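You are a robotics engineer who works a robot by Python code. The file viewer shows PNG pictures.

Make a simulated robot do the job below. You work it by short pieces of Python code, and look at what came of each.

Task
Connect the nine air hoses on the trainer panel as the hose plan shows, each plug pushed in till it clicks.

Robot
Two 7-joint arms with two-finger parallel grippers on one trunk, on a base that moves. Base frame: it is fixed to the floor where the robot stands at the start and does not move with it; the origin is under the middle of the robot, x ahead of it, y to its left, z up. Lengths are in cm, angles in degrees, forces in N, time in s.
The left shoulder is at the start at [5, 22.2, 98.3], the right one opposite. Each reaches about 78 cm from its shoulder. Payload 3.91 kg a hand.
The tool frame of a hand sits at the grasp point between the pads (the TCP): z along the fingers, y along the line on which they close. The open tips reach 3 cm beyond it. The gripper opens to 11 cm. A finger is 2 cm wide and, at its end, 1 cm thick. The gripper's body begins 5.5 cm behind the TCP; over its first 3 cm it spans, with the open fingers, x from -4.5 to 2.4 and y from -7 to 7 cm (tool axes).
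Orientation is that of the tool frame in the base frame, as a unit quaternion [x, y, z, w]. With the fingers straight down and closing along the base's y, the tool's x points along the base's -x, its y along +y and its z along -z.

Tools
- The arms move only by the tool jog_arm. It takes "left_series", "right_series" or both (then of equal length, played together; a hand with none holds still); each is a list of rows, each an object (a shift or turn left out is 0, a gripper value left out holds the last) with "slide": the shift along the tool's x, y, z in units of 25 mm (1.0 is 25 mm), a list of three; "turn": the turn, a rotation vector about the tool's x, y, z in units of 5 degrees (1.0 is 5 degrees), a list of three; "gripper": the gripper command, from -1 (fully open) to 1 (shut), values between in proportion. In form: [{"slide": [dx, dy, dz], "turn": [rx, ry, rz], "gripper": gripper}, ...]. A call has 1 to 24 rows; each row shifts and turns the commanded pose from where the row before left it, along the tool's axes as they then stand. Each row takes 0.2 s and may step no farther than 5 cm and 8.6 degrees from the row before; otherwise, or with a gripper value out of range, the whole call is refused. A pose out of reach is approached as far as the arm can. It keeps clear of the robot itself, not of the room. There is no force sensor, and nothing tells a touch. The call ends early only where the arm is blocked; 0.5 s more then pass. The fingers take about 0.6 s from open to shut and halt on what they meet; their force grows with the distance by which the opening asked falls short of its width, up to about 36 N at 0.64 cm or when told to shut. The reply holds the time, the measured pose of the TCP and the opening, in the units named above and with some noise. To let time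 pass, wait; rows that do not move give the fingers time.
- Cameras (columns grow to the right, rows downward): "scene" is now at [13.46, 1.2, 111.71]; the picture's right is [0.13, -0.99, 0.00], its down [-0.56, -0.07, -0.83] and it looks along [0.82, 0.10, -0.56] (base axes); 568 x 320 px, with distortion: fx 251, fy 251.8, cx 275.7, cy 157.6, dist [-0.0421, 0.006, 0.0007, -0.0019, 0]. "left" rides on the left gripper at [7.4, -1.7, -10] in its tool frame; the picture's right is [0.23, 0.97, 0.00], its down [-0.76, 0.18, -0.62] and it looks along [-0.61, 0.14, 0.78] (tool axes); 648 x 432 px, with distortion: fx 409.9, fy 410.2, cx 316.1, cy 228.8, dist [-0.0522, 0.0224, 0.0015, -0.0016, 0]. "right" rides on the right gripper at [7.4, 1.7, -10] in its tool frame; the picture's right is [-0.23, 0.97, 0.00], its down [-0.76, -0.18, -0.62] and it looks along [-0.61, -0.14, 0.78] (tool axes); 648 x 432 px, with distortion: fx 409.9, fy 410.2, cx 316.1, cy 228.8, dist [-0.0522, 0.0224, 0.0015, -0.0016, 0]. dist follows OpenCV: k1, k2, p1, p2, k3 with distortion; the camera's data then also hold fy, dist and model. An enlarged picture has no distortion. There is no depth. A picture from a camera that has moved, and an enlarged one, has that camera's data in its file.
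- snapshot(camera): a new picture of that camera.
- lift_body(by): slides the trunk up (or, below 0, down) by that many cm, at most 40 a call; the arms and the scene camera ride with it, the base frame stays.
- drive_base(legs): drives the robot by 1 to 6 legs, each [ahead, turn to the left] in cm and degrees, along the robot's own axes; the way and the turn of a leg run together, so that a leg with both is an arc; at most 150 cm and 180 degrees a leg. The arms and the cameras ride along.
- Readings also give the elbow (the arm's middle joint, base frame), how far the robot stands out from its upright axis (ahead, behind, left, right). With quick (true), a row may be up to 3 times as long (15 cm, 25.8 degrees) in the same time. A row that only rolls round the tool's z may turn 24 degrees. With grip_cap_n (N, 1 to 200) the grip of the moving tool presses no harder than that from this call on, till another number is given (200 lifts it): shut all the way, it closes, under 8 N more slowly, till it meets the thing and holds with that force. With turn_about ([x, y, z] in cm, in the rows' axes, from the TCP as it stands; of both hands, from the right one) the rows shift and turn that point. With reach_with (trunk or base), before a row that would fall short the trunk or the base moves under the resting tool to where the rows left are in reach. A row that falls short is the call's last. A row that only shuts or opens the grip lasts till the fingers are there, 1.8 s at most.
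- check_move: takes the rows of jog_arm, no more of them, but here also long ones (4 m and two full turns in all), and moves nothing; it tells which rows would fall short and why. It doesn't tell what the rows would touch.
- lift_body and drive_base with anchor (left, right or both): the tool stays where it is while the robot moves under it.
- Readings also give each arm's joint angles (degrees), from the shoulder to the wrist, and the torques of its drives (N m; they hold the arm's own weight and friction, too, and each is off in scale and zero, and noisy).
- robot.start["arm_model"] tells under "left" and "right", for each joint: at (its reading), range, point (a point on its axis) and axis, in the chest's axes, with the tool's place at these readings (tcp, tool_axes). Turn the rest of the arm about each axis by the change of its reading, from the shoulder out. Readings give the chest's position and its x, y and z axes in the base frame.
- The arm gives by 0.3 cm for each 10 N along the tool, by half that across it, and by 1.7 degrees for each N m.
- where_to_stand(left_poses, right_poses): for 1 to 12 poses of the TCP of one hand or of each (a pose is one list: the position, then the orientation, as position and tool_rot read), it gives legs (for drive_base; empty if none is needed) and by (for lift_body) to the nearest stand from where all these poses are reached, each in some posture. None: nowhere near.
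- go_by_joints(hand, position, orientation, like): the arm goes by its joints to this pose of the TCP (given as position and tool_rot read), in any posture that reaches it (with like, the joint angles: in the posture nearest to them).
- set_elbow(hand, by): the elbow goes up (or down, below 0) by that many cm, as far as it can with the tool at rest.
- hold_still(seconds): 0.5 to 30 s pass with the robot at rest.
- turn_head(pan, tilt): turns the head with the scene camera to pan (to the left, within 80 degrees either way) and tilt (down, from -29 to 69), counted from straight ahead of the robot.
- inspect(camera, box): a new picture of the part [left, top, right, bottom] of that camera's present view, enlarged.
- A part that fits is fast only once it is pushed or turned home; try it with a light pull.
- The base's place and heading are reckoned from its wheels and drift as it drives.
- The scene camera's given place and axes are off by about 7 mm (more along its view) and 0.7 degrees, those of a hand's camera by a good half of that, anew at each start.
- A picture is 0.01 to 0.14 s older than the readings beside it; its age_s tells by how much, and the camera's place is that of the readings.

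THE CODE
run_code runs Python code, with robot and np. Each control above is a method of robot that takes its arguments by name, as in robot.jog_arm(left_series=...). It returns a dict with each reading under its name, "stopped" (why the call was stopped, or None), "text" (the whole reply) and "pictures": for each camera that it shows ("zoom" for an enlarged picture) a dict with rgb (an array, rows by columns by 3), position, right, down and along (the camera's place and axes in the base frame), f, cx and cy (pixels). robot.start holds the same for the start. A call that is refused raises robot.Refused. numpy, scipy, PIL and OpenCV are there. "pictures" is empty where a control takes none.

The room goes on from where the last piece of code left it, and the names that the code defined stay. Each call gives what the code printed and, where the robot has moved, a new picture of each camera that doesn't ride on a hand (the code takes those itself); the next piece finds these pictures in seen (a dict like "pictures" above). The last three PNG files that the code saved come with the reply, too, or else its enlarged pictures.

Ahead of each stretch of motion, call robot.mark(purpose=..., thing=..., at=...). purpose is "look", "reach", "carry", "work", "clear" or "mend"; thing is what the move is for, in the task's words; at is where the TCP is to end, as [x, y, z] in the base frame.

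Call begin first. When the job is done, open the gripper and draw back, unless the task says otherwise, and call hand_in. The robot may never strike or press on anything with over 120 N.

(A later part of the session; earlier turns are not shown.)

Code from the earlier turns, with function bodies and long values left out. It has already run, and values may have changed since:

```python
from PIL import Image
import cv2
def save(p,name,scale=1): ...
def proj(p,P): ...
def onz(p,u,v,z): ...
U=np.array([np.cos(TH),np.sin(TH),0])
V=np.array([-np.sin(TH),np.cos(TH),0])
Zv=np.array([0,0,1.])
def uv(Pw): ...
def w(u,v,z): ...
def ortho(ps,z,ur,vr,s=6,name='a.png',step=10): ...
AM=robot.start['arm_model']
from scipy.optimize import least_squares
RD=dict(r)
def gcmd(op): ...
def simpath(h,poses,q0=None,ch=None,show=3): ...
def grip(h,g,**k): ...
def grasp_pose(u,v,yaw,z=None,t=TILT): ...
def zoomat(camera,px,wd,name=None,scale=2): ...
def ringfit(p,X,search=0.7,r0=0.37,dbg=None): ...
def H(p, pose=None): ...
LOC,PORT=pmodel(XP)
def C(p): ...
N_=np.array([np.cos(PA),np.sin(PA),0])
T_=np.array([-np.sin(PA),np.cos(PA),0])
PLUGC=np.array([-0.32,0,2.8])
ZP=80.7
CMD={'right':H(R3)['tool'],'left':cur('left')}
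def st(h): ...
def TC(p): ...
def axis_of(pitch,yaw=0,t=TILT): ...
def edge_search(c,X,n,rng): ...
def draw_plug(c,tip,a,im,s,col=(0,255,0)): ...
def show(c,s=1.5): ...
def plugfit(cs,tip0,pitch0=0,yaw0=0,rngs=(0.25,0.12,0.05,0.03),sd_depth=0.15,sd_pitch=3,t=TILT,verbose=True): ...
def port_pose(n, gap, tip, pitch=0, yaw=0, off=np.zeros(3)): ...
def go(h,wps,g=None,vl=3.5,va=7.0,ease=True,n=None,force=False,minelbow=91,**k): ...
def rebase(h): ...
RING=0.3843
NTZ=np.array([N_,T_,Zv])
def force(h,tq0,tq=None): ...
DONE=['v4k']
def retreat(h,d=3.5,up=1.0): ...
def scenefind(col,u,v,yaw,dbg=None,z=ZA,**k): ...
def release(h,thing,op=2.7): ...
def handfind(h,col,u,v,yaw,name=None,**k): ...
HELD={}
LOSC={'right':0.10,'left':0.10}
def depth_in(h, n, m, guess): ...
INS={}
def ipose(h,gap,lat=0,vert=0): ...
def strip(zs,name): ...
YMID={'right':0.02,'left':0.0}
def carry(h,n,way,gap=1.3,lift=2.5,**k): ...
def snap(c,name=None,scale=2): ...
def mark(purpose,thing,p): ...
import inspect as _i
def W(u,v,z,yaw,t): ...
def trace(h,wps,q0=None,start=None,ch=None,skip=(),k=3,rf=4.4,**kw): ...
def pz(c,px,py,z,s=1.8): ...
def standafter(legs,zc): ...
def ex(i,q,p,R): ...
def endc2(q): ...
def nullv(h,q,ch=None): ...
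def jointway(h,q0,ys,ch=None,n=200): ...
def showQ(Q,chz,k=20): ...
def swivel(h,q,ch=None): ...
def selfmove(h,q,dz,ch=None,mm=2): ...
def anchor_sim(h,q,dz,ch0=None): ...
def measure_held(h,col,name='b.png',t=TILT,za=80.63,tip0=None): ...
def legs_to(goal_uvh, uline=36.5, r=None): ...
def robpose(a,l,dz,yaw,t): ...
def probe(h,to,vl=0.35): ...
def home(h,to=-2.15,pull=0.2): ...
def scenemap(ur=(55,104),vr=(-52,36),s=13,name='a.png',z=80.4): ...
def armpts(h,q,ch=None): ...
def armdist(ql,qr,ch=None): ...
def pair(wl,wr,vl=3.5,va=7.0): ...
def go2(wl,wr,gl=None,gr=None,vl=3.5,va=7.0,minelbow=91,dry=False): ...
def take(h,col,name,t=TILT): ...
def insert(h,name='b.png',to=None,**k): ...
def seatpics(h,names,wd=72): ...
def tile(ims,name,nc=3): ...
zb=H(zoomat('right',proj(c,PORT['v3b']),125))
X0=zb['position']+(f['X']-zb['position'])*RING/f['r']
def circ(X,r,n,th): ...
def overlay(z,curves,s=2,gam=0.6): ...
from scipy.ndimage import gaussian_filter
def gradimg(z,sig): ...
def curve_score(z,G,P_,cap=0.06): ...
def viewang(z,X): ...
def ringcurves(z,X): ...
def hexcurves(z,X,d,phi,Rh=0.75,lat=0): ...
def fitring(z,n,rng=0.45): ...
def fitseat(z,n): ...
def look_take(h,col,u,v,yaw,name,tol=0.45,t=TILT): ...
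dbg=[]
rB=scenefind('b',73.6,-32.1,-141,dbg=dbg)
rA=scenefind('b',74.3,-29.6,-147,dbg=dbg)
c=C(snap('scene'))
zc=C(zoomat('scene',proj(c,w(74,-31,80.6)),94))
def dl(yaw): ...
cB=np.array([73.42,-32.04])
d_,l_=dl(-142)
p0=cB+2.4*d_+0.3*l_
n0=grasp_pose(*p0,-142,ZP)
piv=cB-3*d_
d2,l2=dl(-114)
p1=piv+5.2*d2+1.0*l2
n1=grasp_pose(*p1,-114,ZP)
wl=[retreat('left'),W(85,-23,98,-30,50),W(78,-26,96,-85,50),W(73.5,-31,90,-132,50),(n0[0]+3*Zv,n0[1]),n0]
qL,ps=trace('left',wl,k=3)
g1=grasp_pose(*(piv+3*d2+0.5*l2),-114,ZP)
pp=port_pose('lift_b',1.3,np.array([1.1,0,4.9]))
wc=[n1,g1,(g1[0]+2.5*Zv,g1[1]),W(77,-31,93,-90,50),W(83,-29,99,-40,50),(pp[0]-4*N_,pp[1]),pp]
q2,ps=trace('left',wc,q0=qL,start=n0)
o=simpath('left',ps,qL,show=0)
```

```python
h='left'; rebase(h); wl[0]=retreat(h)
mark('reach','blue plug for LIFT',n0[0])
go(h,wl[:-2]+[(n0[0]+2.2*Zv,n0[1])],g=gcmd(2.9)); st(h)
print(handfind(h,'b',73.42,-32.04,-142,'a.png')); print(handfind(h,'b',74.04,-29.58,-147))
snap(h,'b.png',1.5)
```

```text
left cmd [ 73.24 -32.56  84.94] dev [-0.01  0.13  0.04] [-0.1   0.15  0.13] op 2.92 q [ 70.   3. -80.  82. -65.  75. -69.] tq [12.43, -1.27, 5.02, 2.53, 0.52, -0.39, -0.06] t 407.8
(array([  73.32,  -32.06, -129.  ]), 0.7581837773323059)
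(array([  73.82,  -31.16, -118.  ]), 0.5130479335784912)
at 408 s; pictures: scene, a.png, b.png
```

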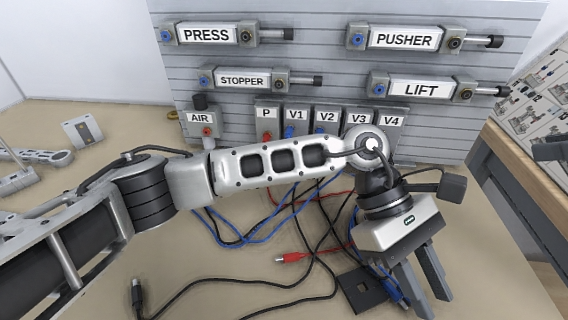

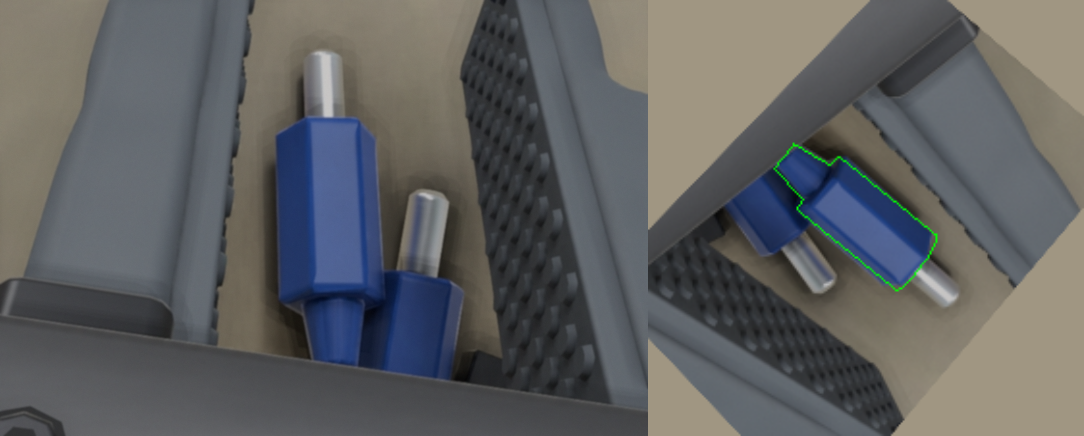

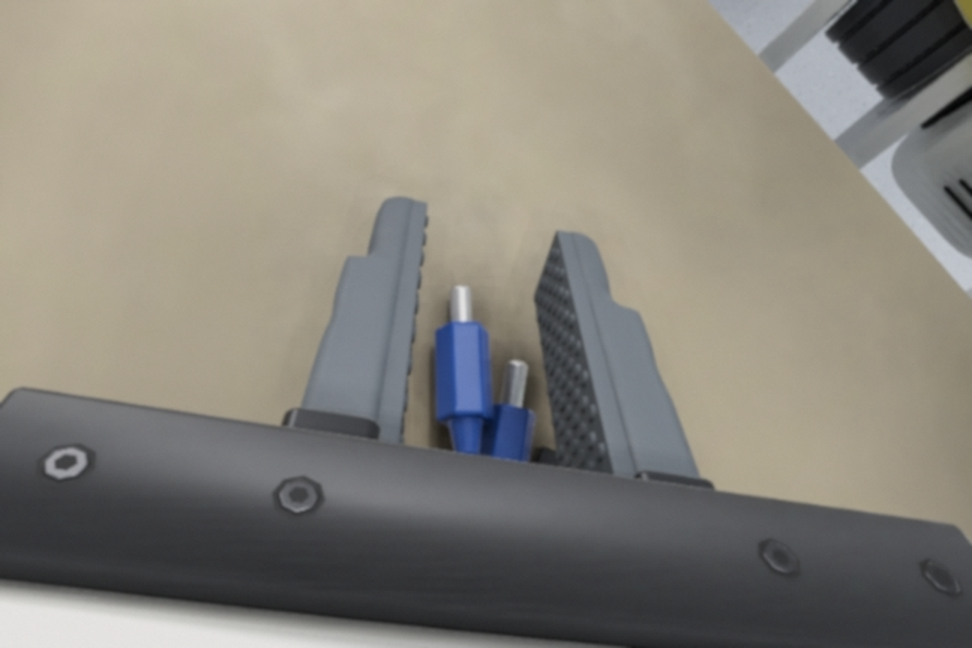

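```python
c=H(snap(h)); zh=H(zoomat(h,proj(c,w(73,-31.7,80.7)),170))
save(zh,'a.png',1.5); save(zc,'b.png',1.5); print(zc['rgb'].shape,zh['rgb'].shape)
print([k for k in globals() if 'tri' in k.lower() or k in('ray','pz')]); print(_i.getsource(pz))
```

```text
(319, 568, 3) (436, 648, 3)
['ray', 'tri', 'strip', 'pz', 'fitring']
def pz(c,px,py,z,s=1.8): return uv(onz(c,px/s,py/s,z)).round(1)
at 408 s; pictures: a.png, b.png
```

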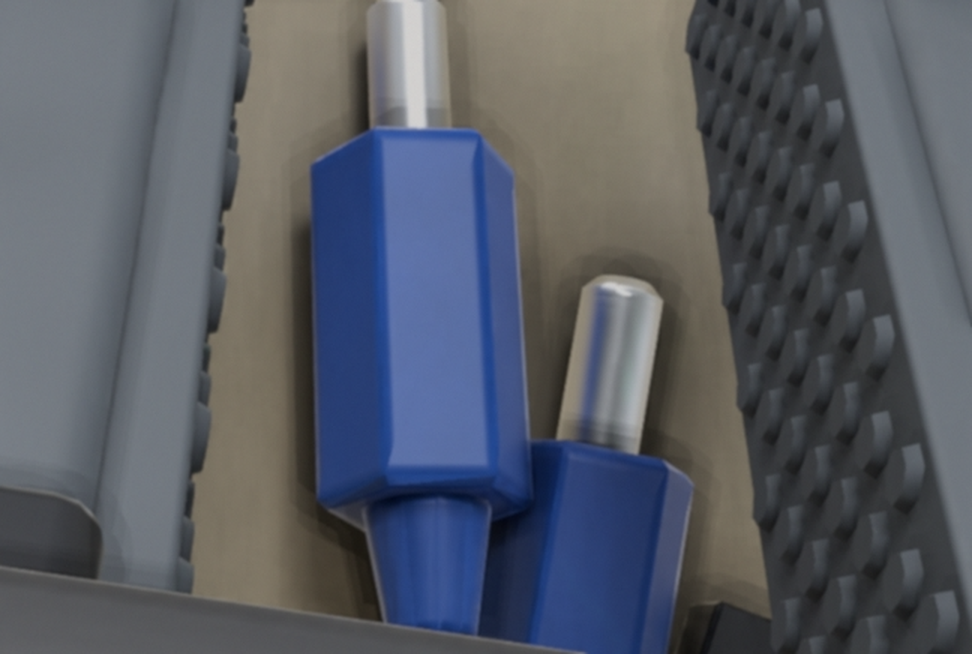

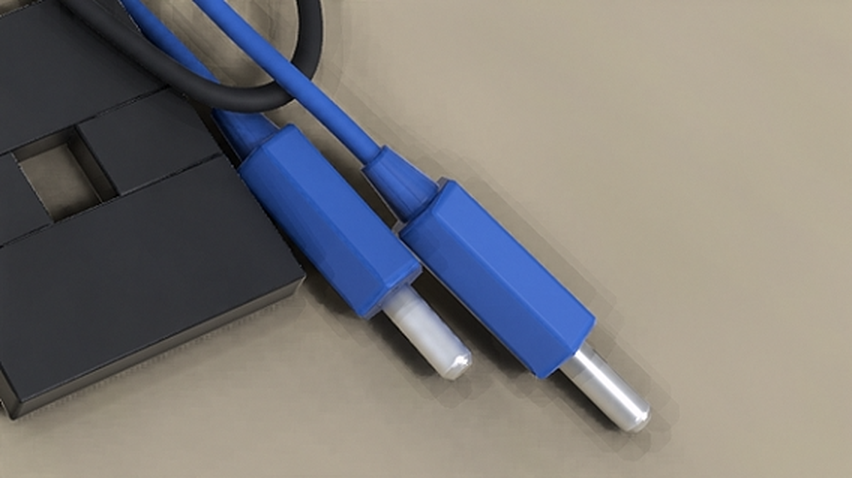

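```python
def tri2(obs):
    A=np.zeros((3,3)); b=np.zeros(3); rs=[]
    for c,(x,y),s in obs:
        d=onz(c,(x+.5)/s-.5,(y+.5)/s-.5,70)-c['position']; d/=np.linalg.norm(d); M=np.eye(3)-np.outer(d,d); A+=M; b+=M@c['position']; rs.append((M,c['position']))
    X=np.linalg.solve(A,b); return uv(X).round(2),round(float(np.linalg.norm(rs[0][0]@(X-rs[0][1]))),2)
for nm,a,b in [('B front top (robot-right)',(378,130),(594,316)),('B front top (robot-left)',(478,131),(572,352)),('B rear top right',(390,470),(452,180)),('B rear top left',(488,470),(428,216)),('B tip',(406,5),(639,420)),('A tip',(622,292),(458,366)),('A front top right',(568,443),(420,262)),('A front top left',(666,460),(386,285))]:
    print(nm,tri2([(zh,a,1.5),(zc,b,1.5)]))
```

```text
B front top (robot-right) (array([ 72.74, -33.17,  81.15]), 0.06)
B front top (robot-left) (array([ 72.2 , -32.7 ,  81.08]), 0.07)
B rear top right (array([ 74.39, -31.4 ,  81.64]), 0.08)
B rear top left (array([ 73.87, -30.94,  81.44]), 0.08)
B tip (array([ 71.68, -33.8 ,  80.21]), 0.07)
A tip (array([ 72.05, -31.14,  80.49]), 0.06)
A front top right (array([ 73.27, -30.7 ,  81.18]), 0.05)
A front top left (array([ 72.85, -30.11,  81.15]), 0.09)
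at 408 s; pictures: none, as the robot has not moved
```

```python
cB=np.array([73.3,-32.05]); d_,l_=dl(-133.5); piv=cB-3.2*d_
def swp(y,al,la,yh=None): d,l=dl(y); return grasp_pose(*(piv+al*d+la*l),y if yh is None else yh,ZP)
n0=swp(-133.5,5.3,0.3,-136); nm=swp(-120,5.1,0.9); n1=swp(-105,4.9,0.95)
mark('work','blue plug for LIFT, nudged apart from its neighbour',n1[0])
go(h,[n0,nm,n1],vl=1.2,va=5); st(h)
c=H(snap(h)); zh=H(zoomat(h,proj(c,w(74.4,-33,80.7)),220)); save(zh,'a.png',1.5)
c=C(snap('scene')); zc=C(zoomat('scene',proj(c,w(74.4,-32,80.6)),94)); save(zc,'b.png',1.5)
```

```text
left cmd [ 75.65 -32.83  82.74] dev [0.01 0.06 0.05] [-0.32  0.24 -0.21] op 2.95 q [ 71.  14. -88. 101. -88.  44. -26.] tq [12.19, -0.34, 5.21, 2.22, 0.09, -0.77, -0.11] t 410.1
at 410 s; pictures: scene, a.png, b.png
```

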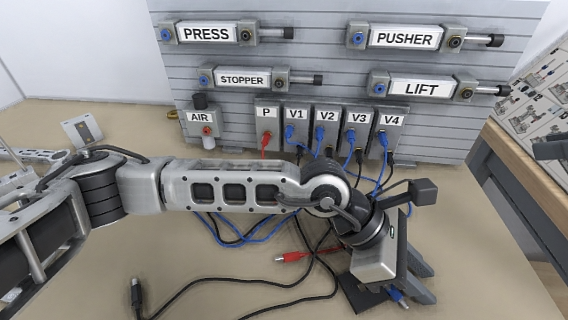

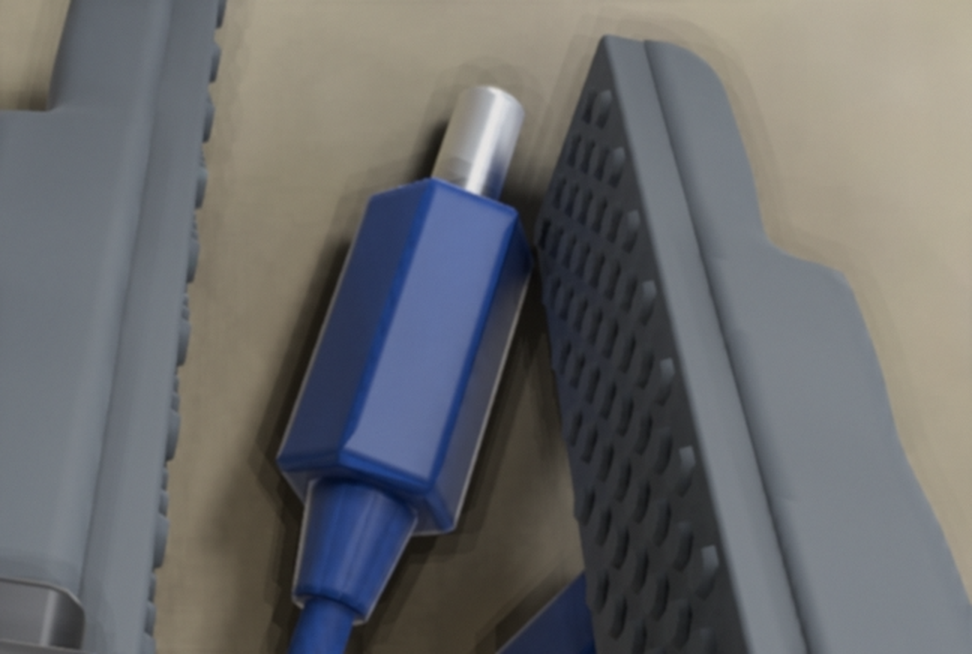

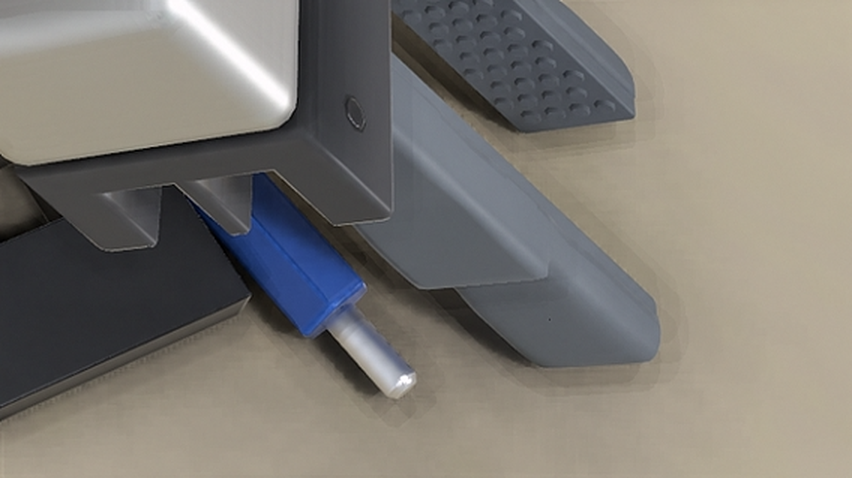

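```python
def plugframe(p):
    # p: centre u,v,z, yaw, pitch (nose up), roll -> origin (world), axes a (forward), l (left), up
    y,pi_,r=np.radians(p[3:6]); f=np.cos(y)*U+np.sin(y)*V; l=-np.sin(y)*U+np.cos(y)*V
    a=np.cos(pi_)*f+np.sin(pi_)*Zv; up=np.cross(a,l); l2=np.cos(r)*l+np.sin(r)*up; up2=np.cross(a,l2)
    return w(*p[:3]),a,l2,up2
def plugpt(p,s,r,ang):
    O,a,l,up=plugframe(p); t=np.radians(ang); return O+(s+2.55)*a+r*(np.cos(t)*up+np.sin(t)*l)
def plugpnp(obs,p0,ground=True):
    def f(p):
        o=[]
        for c,s,pts in obs:
            for key,px in pts: o+=list(((proj(c,plugpt(p,*key))+.5)*s-.5-px)/3)
        if ground:
            low=min(plugpt(p,s_,0.75,a_)[2] for s_ in(-1.3,-3.8) for a_ in range(30,390,60)); o.append((low-79.93)/0.06)
        return np.array(o)
    s=least_squares(f,p0,loss='soft_l1'); sd=np.sqrt(np.diag(np.linalg.inv(s.jac.T@s.jac))); print('pose',s.x.round(2),'sd',sd.round(2),'res',np.abs(s.fun).mean().round(2)); return s.x
FR,RE=-1.33,-3.75
pts=[((FR,.73,30),(432,180)),((FR,.73,-30),(516,208)),((FR,.73,90),(372,198)),((FR,.73,-90),(532,258)),((RE,.75,30),(343,447)),((RE,.75,-30),(432,485)),((RE,.75,90),(279,459)),((RE,.75,-90),(455,528)),((0,0,0),(495,103)),((-4.6,0,0),(329,600))]
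pB=plugpnp([(zh,1.5,pts)],[75,-32.7,80.8,-120,-8,0])
pB2=plugpnp([(zh,1.5,pts)],[75,-32.7,80.8,-120,-8,0],ground=False)
```

```text
pose [  75.08  -32.78   80.85 -116.21   -9.44   -0.49] sd [0.03 0.02 0.1  0.4  1.05 1.32] res 0.81
pose [  75.15  -32.73   81.13 -116.45  -10.98   -0.55] sd [0.04 0.03 0.15 0.42 1.18 1.38] res 0.72
at 410 s; pictures: none, as the robot has not moved
```

```python
d_,l_=dl(-116.2); gB=grasp_pose(*(np.array([75.08,-32.78])+0.4*l_),-116.2,80.92,40)
mark('reach','blue plug for LIFT',gB[0])
go(h,[gB],vl=1.2,va=5); st(h)
c=H(snap(h)); zh=H(zoomat(h,proj(c,w(75.08,-32.78,80.85)),220)); 
def drawpose(c,p,s=1.5):
    im=show(c,s)
    for key in [(FR,.73,a) for a in(30,-30,90,-90)]+[(RE,.75,a) for a in(30,-30,90,-90)]+[(0,0,0),(-4.6,0,0)]:
        q=(proj(c,plugpt(p,*key))+.5)*s-.5; cv2.circle(im,(int(q[0]),int(q[1])),3,(0,255,0),-1)
    return im
Image.fromarray(drawpose(zh,pB)).save('a.png')
```

```text
left cmd [ 76.13 -31.56  83.27] dev [-0.01  0.11 -0.04] [-0.5  -0.01  0.05] op 2.95 q [ 76.  10. -87.  95. -80.  58. -38.] tq [12.47, -0.94, 5.7, 1.67, 0.31, -0.49, -0.08] t 411.6
at 412 s; pictures: scene, a.png
```

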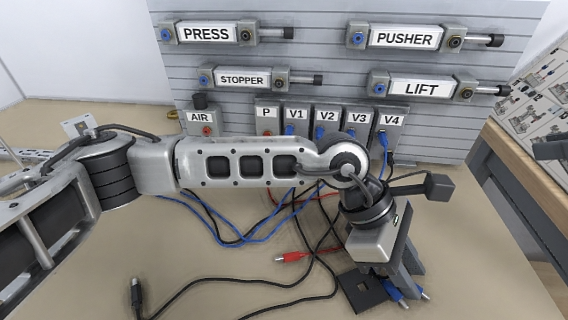

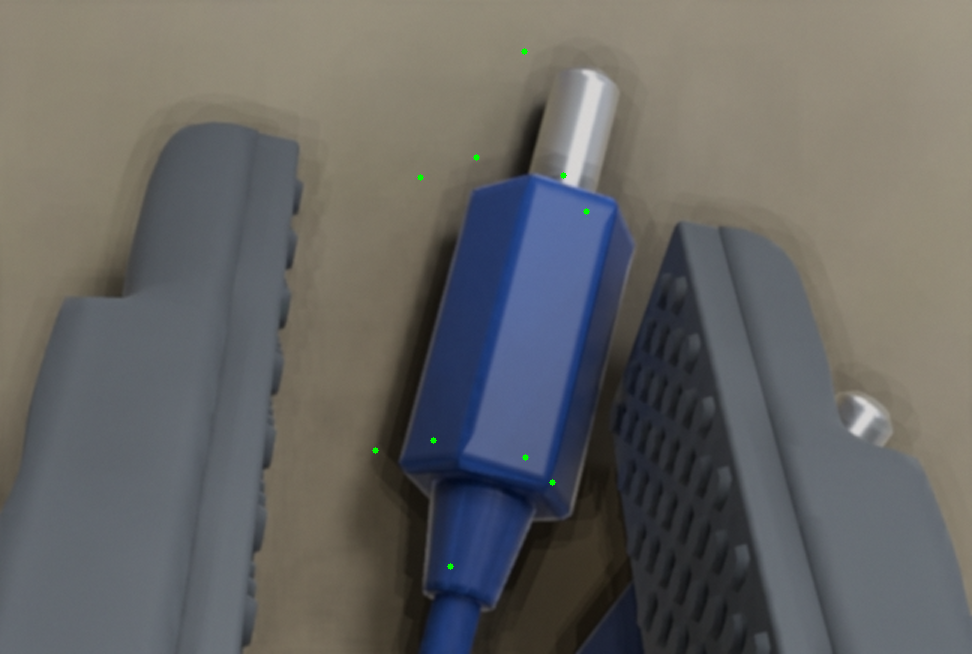

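```python
grip(h,1); print(RD[h+'_opening'])
c=H(snap(h)); T,R=c['tool']; zh=H(zoomat(h,proj(c,T+R@PLUGC),200)); save(zh,'a.png',1.5)
G=zoomat(h,proj(TC(snap(h)),PLUGC+1.9*axis_of(0,t=50)),108); cg=TC(G)
x=plugfit([cg],PLUGC+2.4*axis_of(0,t=50),sd_pitch=3,t=50)
im=show(cg,1.5); draw_plug(cg,x[:3],axis_of(x[3],x[4],50),im,1.5); Image.fromarray(im).save('b.png'); print(uv(T+R@x[:3]),LOSC,YMID)
```

```text
1.34
plug tip [-4.61  1.68 19.14] pitch -0.3 yaw 1.4 depth shift 15.72 med res 0.12 outl 2 / 27
[ 70.55 -38.54  65.68] {'right': 0.1, 'left': 0.1} {'right': 0.02, 'left': 0.0}
at 412 s; pictures: scene, a.png, b.png
```

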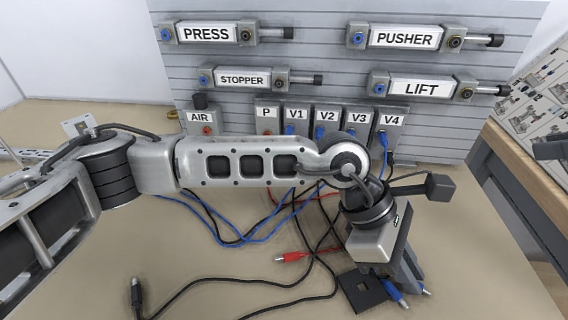

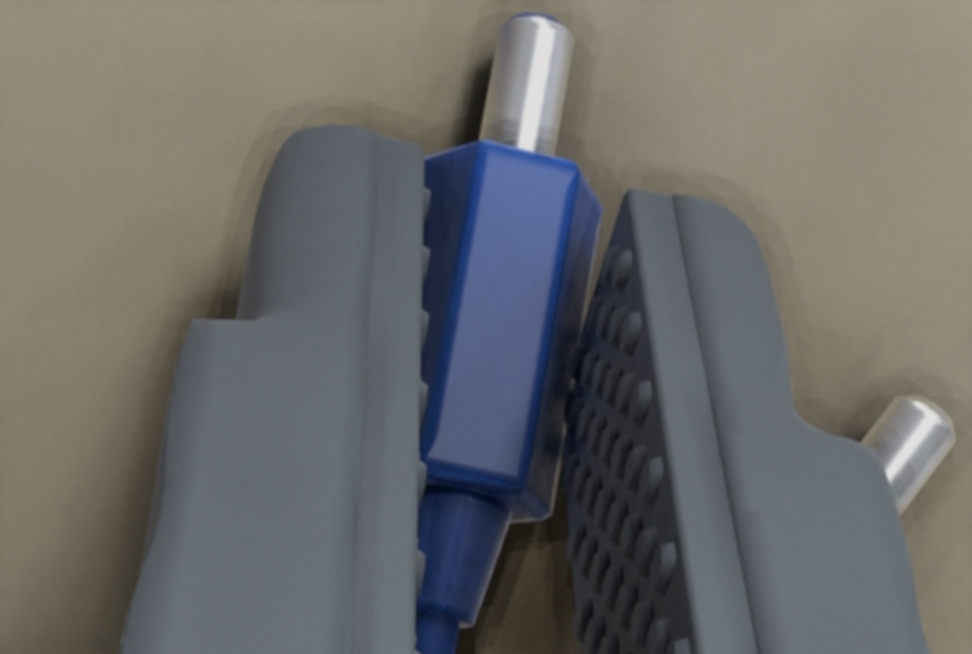

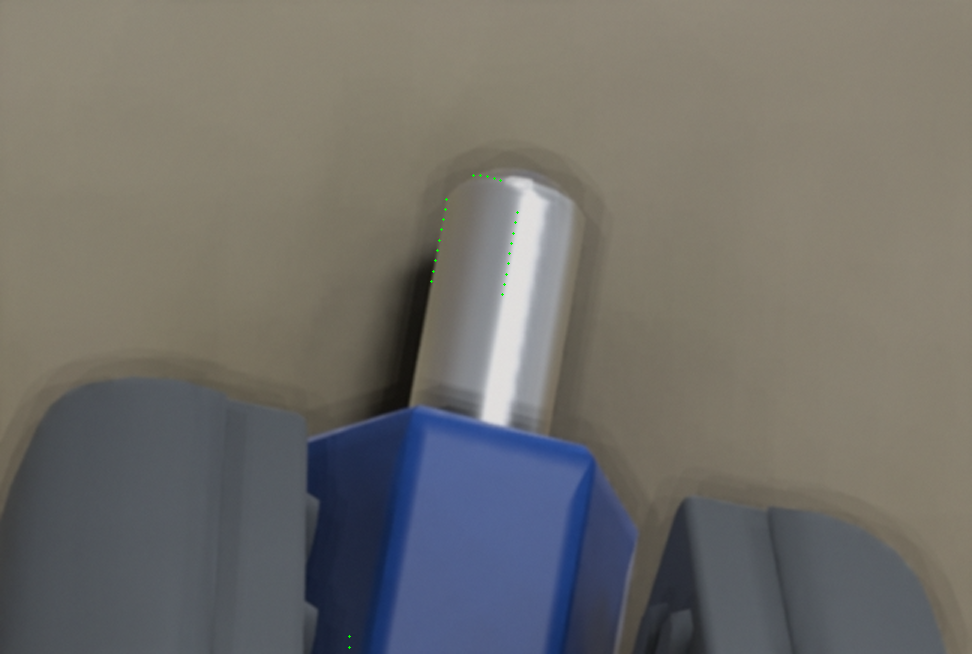

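```python
pts=[((FR,.73,30),(482,142)),((FR,.73,-30),(577,164)),((FR,.73,-90),(601,210)),((RE,.75,30),(424,468)),((RE,.75,-30),(520,484)),((RE,.75,-90),(552,515)),((0,0,0),(536,40)),((-4.6,0,0),(441,612))]
pB=plugpnp([(zh,1.5,pts)],pB); pB2=plugpnp([(zh,1.5,pts)],pB,ground=False)
t0=R.T@(plugpt(pB,0,0,0)-T); aa=R.T@plugframe(pB)[1]; print('tip',t0,'axis vs standard %.1f'%(np.degrees(np.arctan2(aa[0],aa[2]))-40))
x=plugfit([cg],t0,sd_pitch=1.5,rngs=(0.05,0.03,0.02),sd_depth=0.1,t=50)
im=show(cg,1.5); draw_plug(cg,x[:3],axis_of(x[3],x[4],50),im,1.5); Image.fromarray(im).save('b.png'); print(uv(T+R@x[:3]))
```

```text
pose [  75.34  -32.77   80.83 -117.01   -9.11   -0.1 ] sd [0.03 0.02 0.11 0.45 1.55 1.58] res 1.23
pose [  75.43  -32.74   81.29 -117.09  -11.05    0.82] sd [0.04 0.02 0.16 0.45 1.61 1.62] res 1.0
tip [1.22 0.07 4.76] axis vs standard 0.9
plug tip [1.2  0.06 4.77] pitch -0.0 yaw 1.3 depth shift 0.01 med res 0.09 outl 0 / 27
[ 74.2  -35.01  80.41]
at 412 s; pictures: b.png
```

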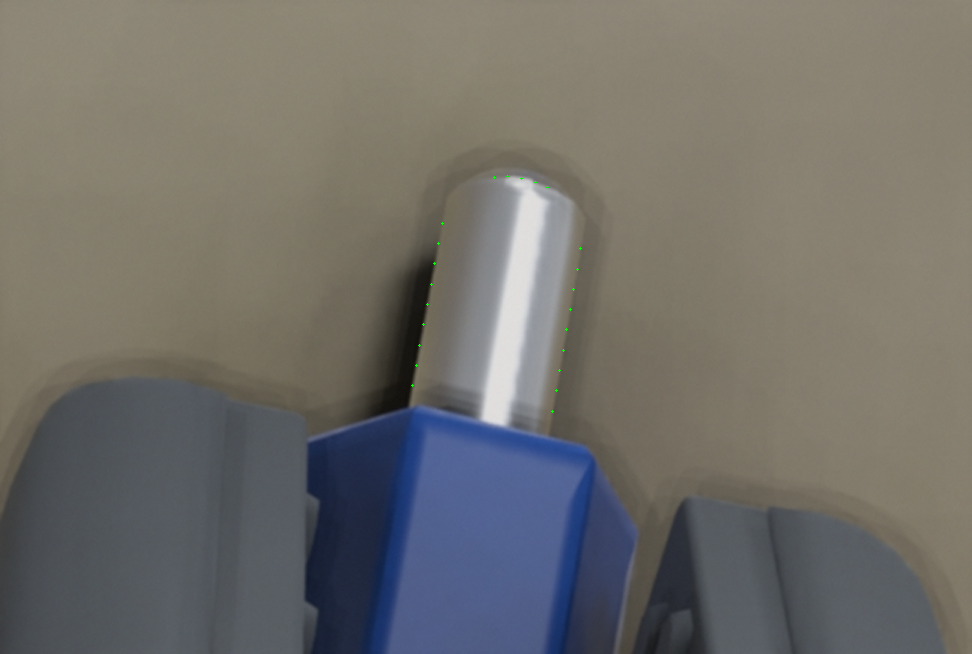

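```python
def set_held(h,col,x,G,box,name,t=50):
    cp=TC(G)['position']; los=(x[:3]-cp)/np.linalg.norm(x[:3]-cp)
    HELD[h]=dict(tip=x[:3]+LOSC[h]*los,prior=x[:3]+LOSC[h]*los,G=G,box=box,col=col,t=t,los=los,shift=0,name=name)
set_held(h,'b',x,G,proj(TC(snap(h)),PLUGC+1.9*axis_of(0,t=50)),'blue plug from V1')
pp=port_pose('lift_b',1.3,HELD[h]['tip'])
mark('carry','blue plug from V1 to LIFT',pp[0])
go(h,[(CMD[h][0]+2.5*Zv,CMD[h][1]),W(77,-30,92,-90,47),W(81,-29,99,-45,50)]); st(h)
zoomat('scene',(360,200),200,'a.png',2); snap(h,'b.png',1.5)
```

```text
left cmd [ 81. -29.  99.] dev [0.16 0.05 0.08] [ 0.19 -0.2  -0.32] op 1.34 q [  96.   13.  -81.  118. -125.   74.   67.] tq [11.68, 0.15, 5.12, -0.27, -0.79, -0.2, -0.06] t 415.2
at 415 s; pictures: scene, a.png, b.png
```

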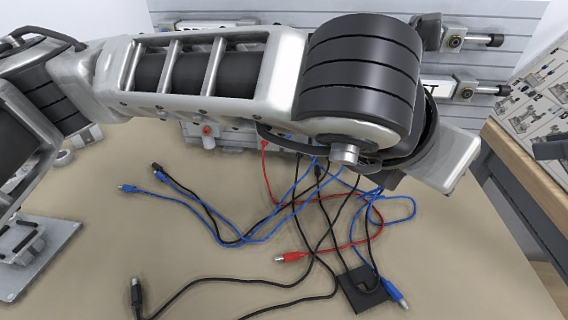

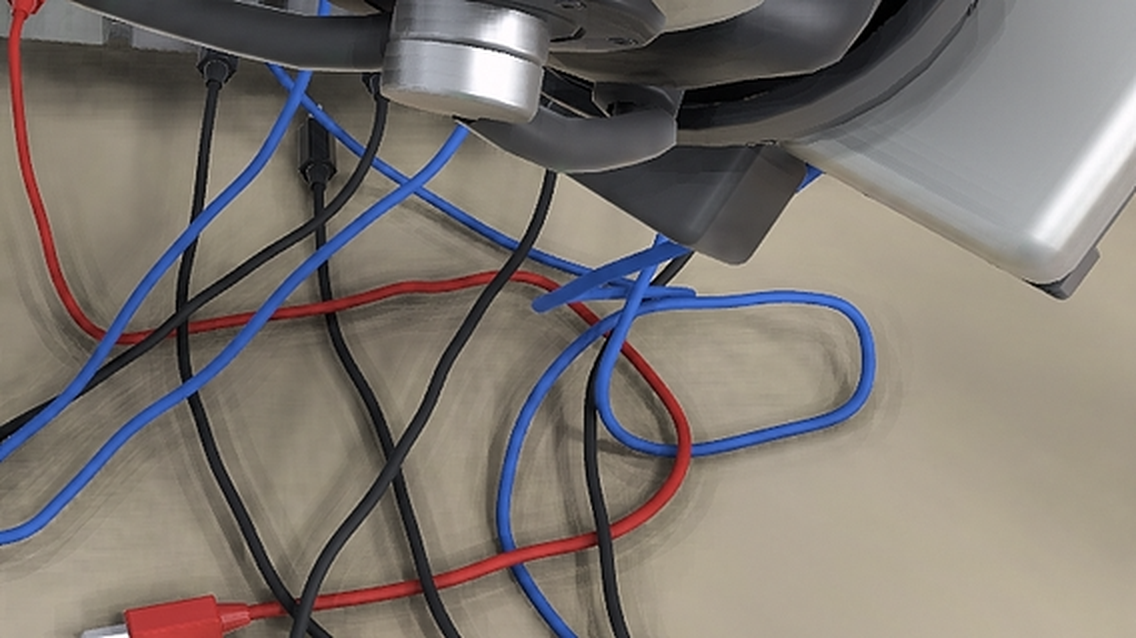

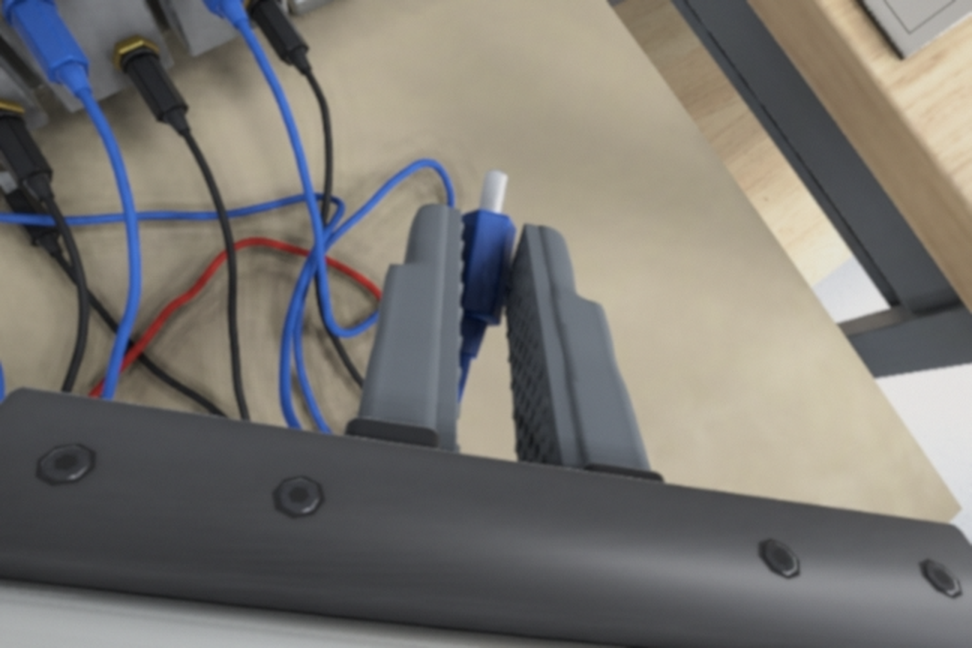

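```python
print(carry(h,'lift_b',[W(86,-28.4,101,-15,50),(pp[0]-3*N_,pp[1])],lift=0))
```

```text
left cmd [ 93.81 -28.16 101.43] dev [ 0.08  0.05 -0.07] [ 0.39 -0.13  0.16] op 1.34 q [ 102.   -3.  -85.   85. -128.   91.   84.] tq [12.31, 2.18, 4.65, -0.61, -0.87, -0.1, -0.02] t 417.4
slip px 0 2 score 0.97
lift_b gap/lat/vert [ 1.08 -0.09  0.38] port diff [-0.2  -0.01  0.24] rms 0.004 n 90
True
at 417 s; pictures: scene, c.png, a.png
```

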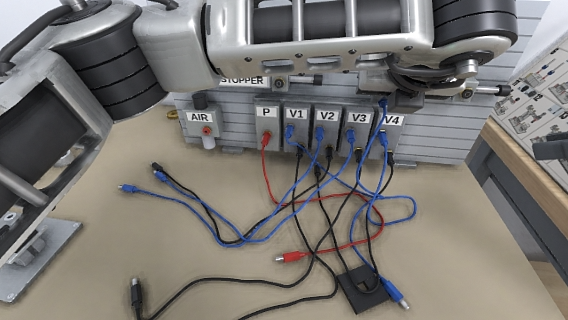

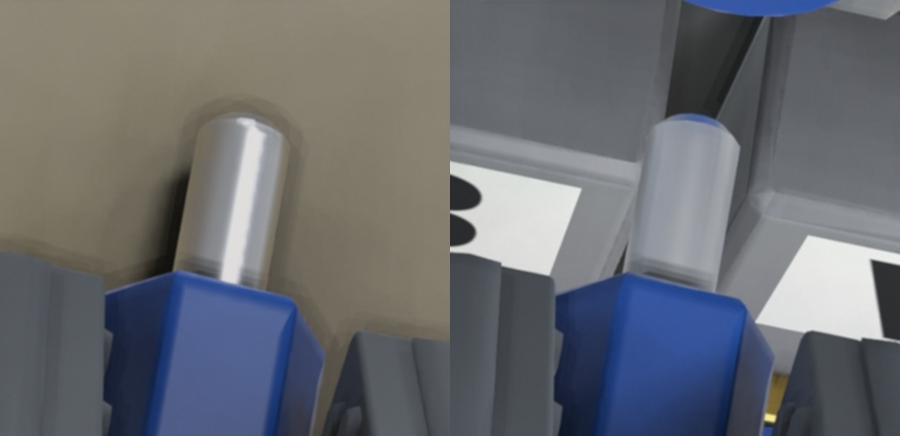

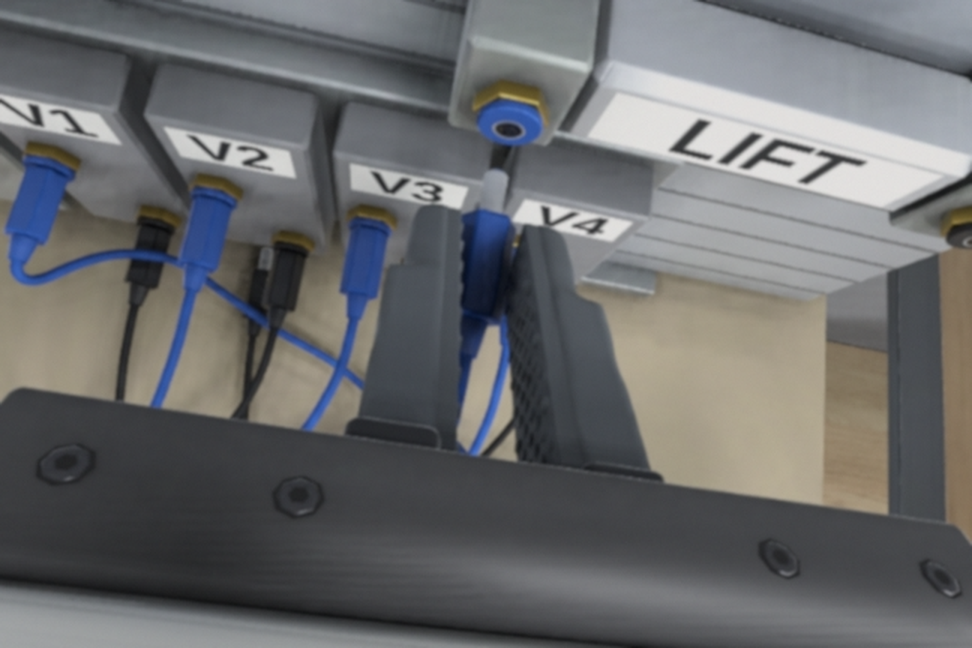

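```python
def outerfit(z,X0,dbg=None):
    # circle of the face's lower silhouette and the side silhouettes, against the white ring's place
    z=dict(z); z['_g']=gaussian_filter(z['rgb'].astype(float),(1,1,0)); t0=viewang(z,X0); Xf=X0+0.05*N_; los=(X0-z['position'])/np.linalg.norm(X0-z['position'])
    ob=[]
    for r,n,ths in ((0.80,0,np.linspace(np.pi-0.9,np.pi+0.9,15)),(0.85,0.25,np.linspace(-1.1,1.1,15)),(0.85,0.05,np.array([-1.5,-1.55,-1.6,-1.65,1.5,1.55,1.6,1.65]))):
        for a in ths+t0:
            nn=np.cos(a)*Zv+np.sin(a)*T_; e,d,g=edge_search(z,Xf+n*N_+r*nn,nn,0.05); ob.append((r,n,nn,e,d))
    f=lambda p:np.array([(proj(z,Xf+p[0]*z['right']+p[1]*z['down']+p[2]*los+n*N_+r*nn)-e)@d for r,n,nn,e,d in ob])
    s=least_squares(f,np.zeros(3),loss='cauchy',f_scale=0.7); return s.x.round(3),np.median(np.abs(s.fun)).round(2)
print('ref v3b right cam',outerfit(zb,X0))
for wd in (100,115,130):
    c=H(snap(h)); z=H(zoomat(h,proj(c,PORT['lift_b']),wd)); f=ringfit(z,PORT['lift_b']); X=z['position']+(f['X']-z['position'])*RING/f['r']
    print(wd,NTZ@(X-PORT['lift_b']),outerfit(z,X))
for n in ('lift_k','air','pusher_k'):
    c=C(snap('scene')); z=C(zoomat('scene',proj(c,PORT[n]),94)); f=ringfit(z,PORT[n],search=1.5,r0=0.385); print(n,NTZ@(f['X']-PORT[n]),f['r'],f['rms'])
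```

```text
ref v3b right cam (array([-0.  , -0.  ,  0.03]), np.float64(0.56))
100 [-0.2  -0.01  0.24] (array([-0.  , -0.01,  0.16]), np.float64(0.6))
115 [-0.21 -0.01  0.25] (array([-0.  , -0.01,  0.16]), np.float64(0.47))
130 [-0.21 -0.    0.25] (array([-0.  , -0.01,  0.17]), np.float64(0.57))
lift_k [0.   0.02 0.11] 0.38563788745907757 0.004147269766242162
air [-0.    0.01  0.01] 0.3870354658161766 0.0038998042513277154
pusher_k [-0.   -1.19  0.18] 0.1632791565240715 0.011413714105257211
at 417 s; pictures: 1297_zoom.png, 1299_zoom.png, 1301_zoom.png
```

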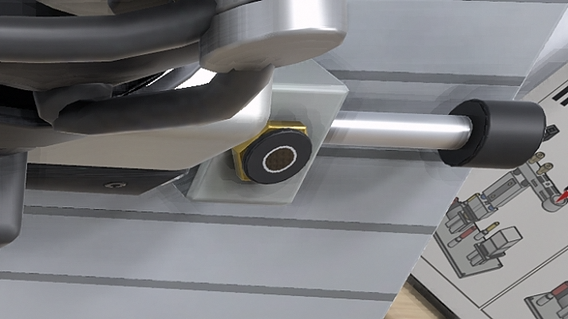

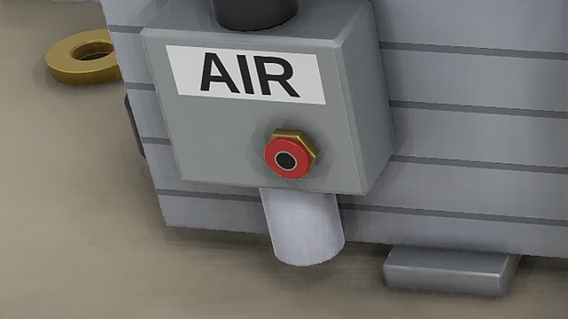

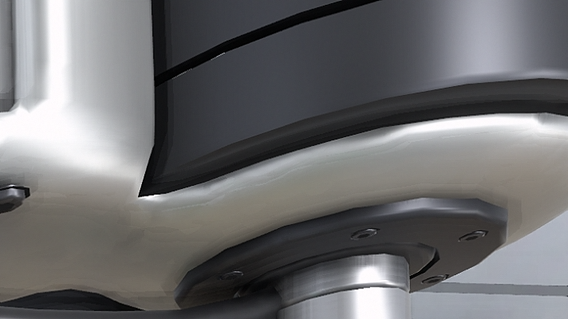

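```python
def home(h,to=-2.15,pull=None):
    I=INS[h]; la,ve=I['lat'],I['vert']; ims=[]; pull=pull or (0.27 if h=='left' else 0.22)
    go(h,[ipose(h,to,la,ve)],vl=0.35,ease=False); F=force(h,I['tq']); g,dt,sc,z=depth_in(h,I['n'],I['m'],-1.25); ims.append(z)
    print('home: gap %.3f match %.2f F'%(g,sc),F)
    if sc<0.85: return None,ims
    while (g>-1.22 or F[0]<15) and F[0]<22 and to>-2.6:
        to-=0.25; go(h,[ipose(h,to,la,ve)],vl=0.3,ease=False); F=force(h,I['tq']); g,dt,sc,z=depth_in(h,I['n'],I['m'],-1.25); ims[0]=z
        print('more: gap %.3f match %.2f F'%(g,sc),F)
    if g>-1.15: return False,ims
    I['ghome']=g
    go(h,[ipose(h,g+pull,la,ve)],vl=0.5,ease=False); F=force(h,I['tq']); g2,dt,sc,z=depth_in(h,I['n'],I['m'],-1.25); ims.append(z)
    print('pull: gap %.3f match %.2f F'%(g2,sc),F)
    return (g2-g<0.03),ims
print(insert(h,to=-2.25,hi=0.12,vert=-0.07))
```

```text
enter: gap -0.20 lat 0.00 match 0.98 F [ 0.87 -0.81  1.66]
NOT ENTERED
False
at 419 s; pictures: scene, b.png
```

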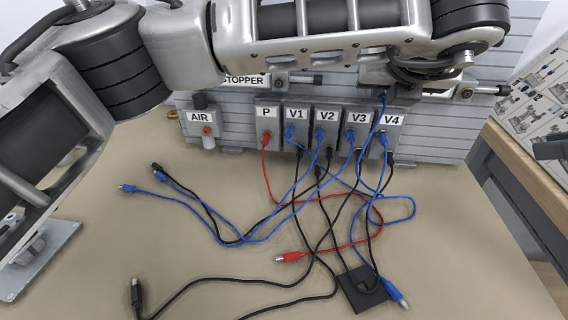

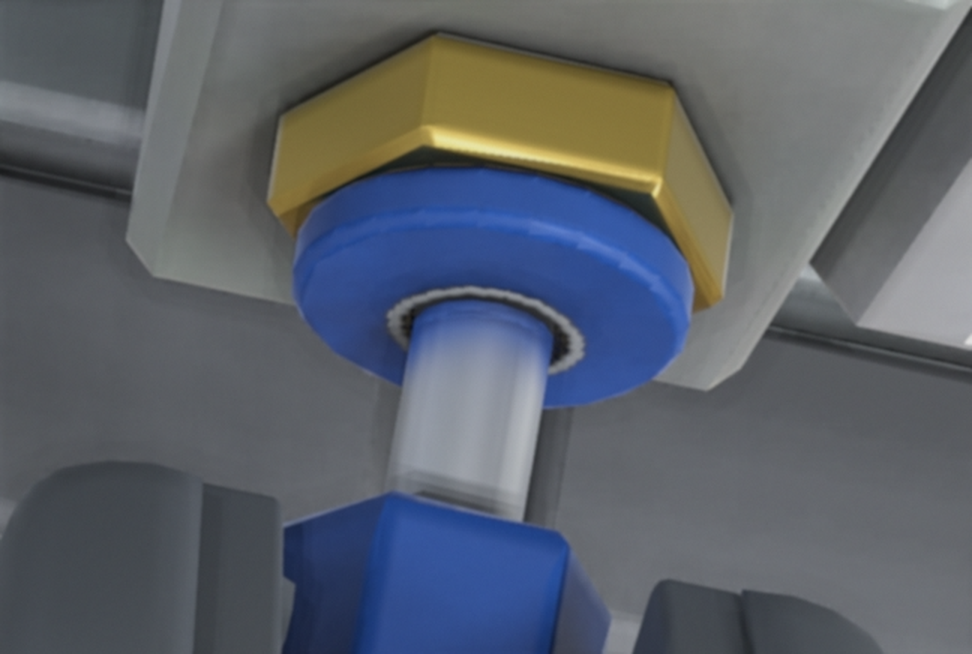

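```python
def finish(h,to,name='b.png'):
    ok,ims=home(h,to); strip(ims,name); print('SEATED' if ok else 'NOT SEATED')
    if ok: DONE.append(INS[h]['n'])
    return ok
finish(h,-2.35)
```

```text
home: gap -1.288 match 0.95 F [17.56 -4.38  1.93]
pull: gap -1.288 match 0.96 F [-8.65  2.51  1.27]
SEATED
at 421 s; pictures: scene, b.png
```

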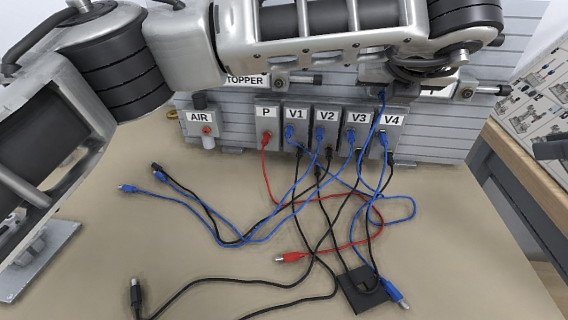

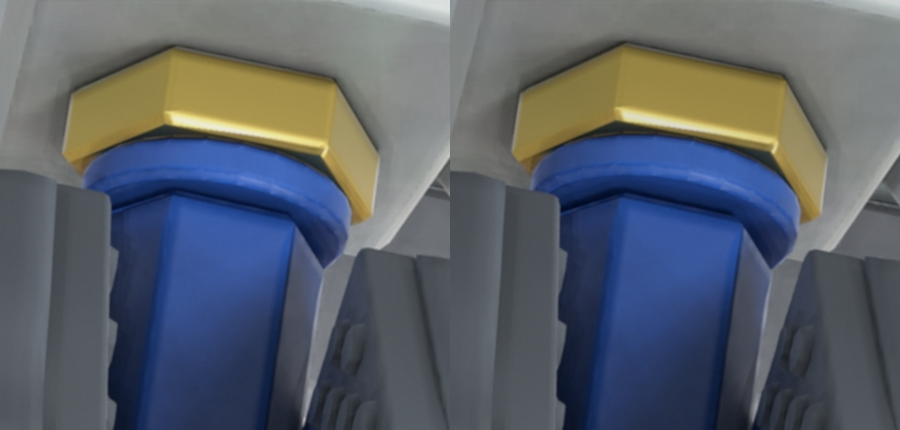

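```python
release('left','blue plug in LIFT')
o=seatpics('left',['lift_b'],108); d,phi,sc,im=fitseat(o[0][1],'lift_b'); print('gap %.3f'%d)
scenemap((64,104),(-50,0),22,'a.png')
zoomat('scene',(345,235),190,'b.png',2)
```

```text
gap 0.086
at 422 s; pictures: scene, a.png, b.png
```

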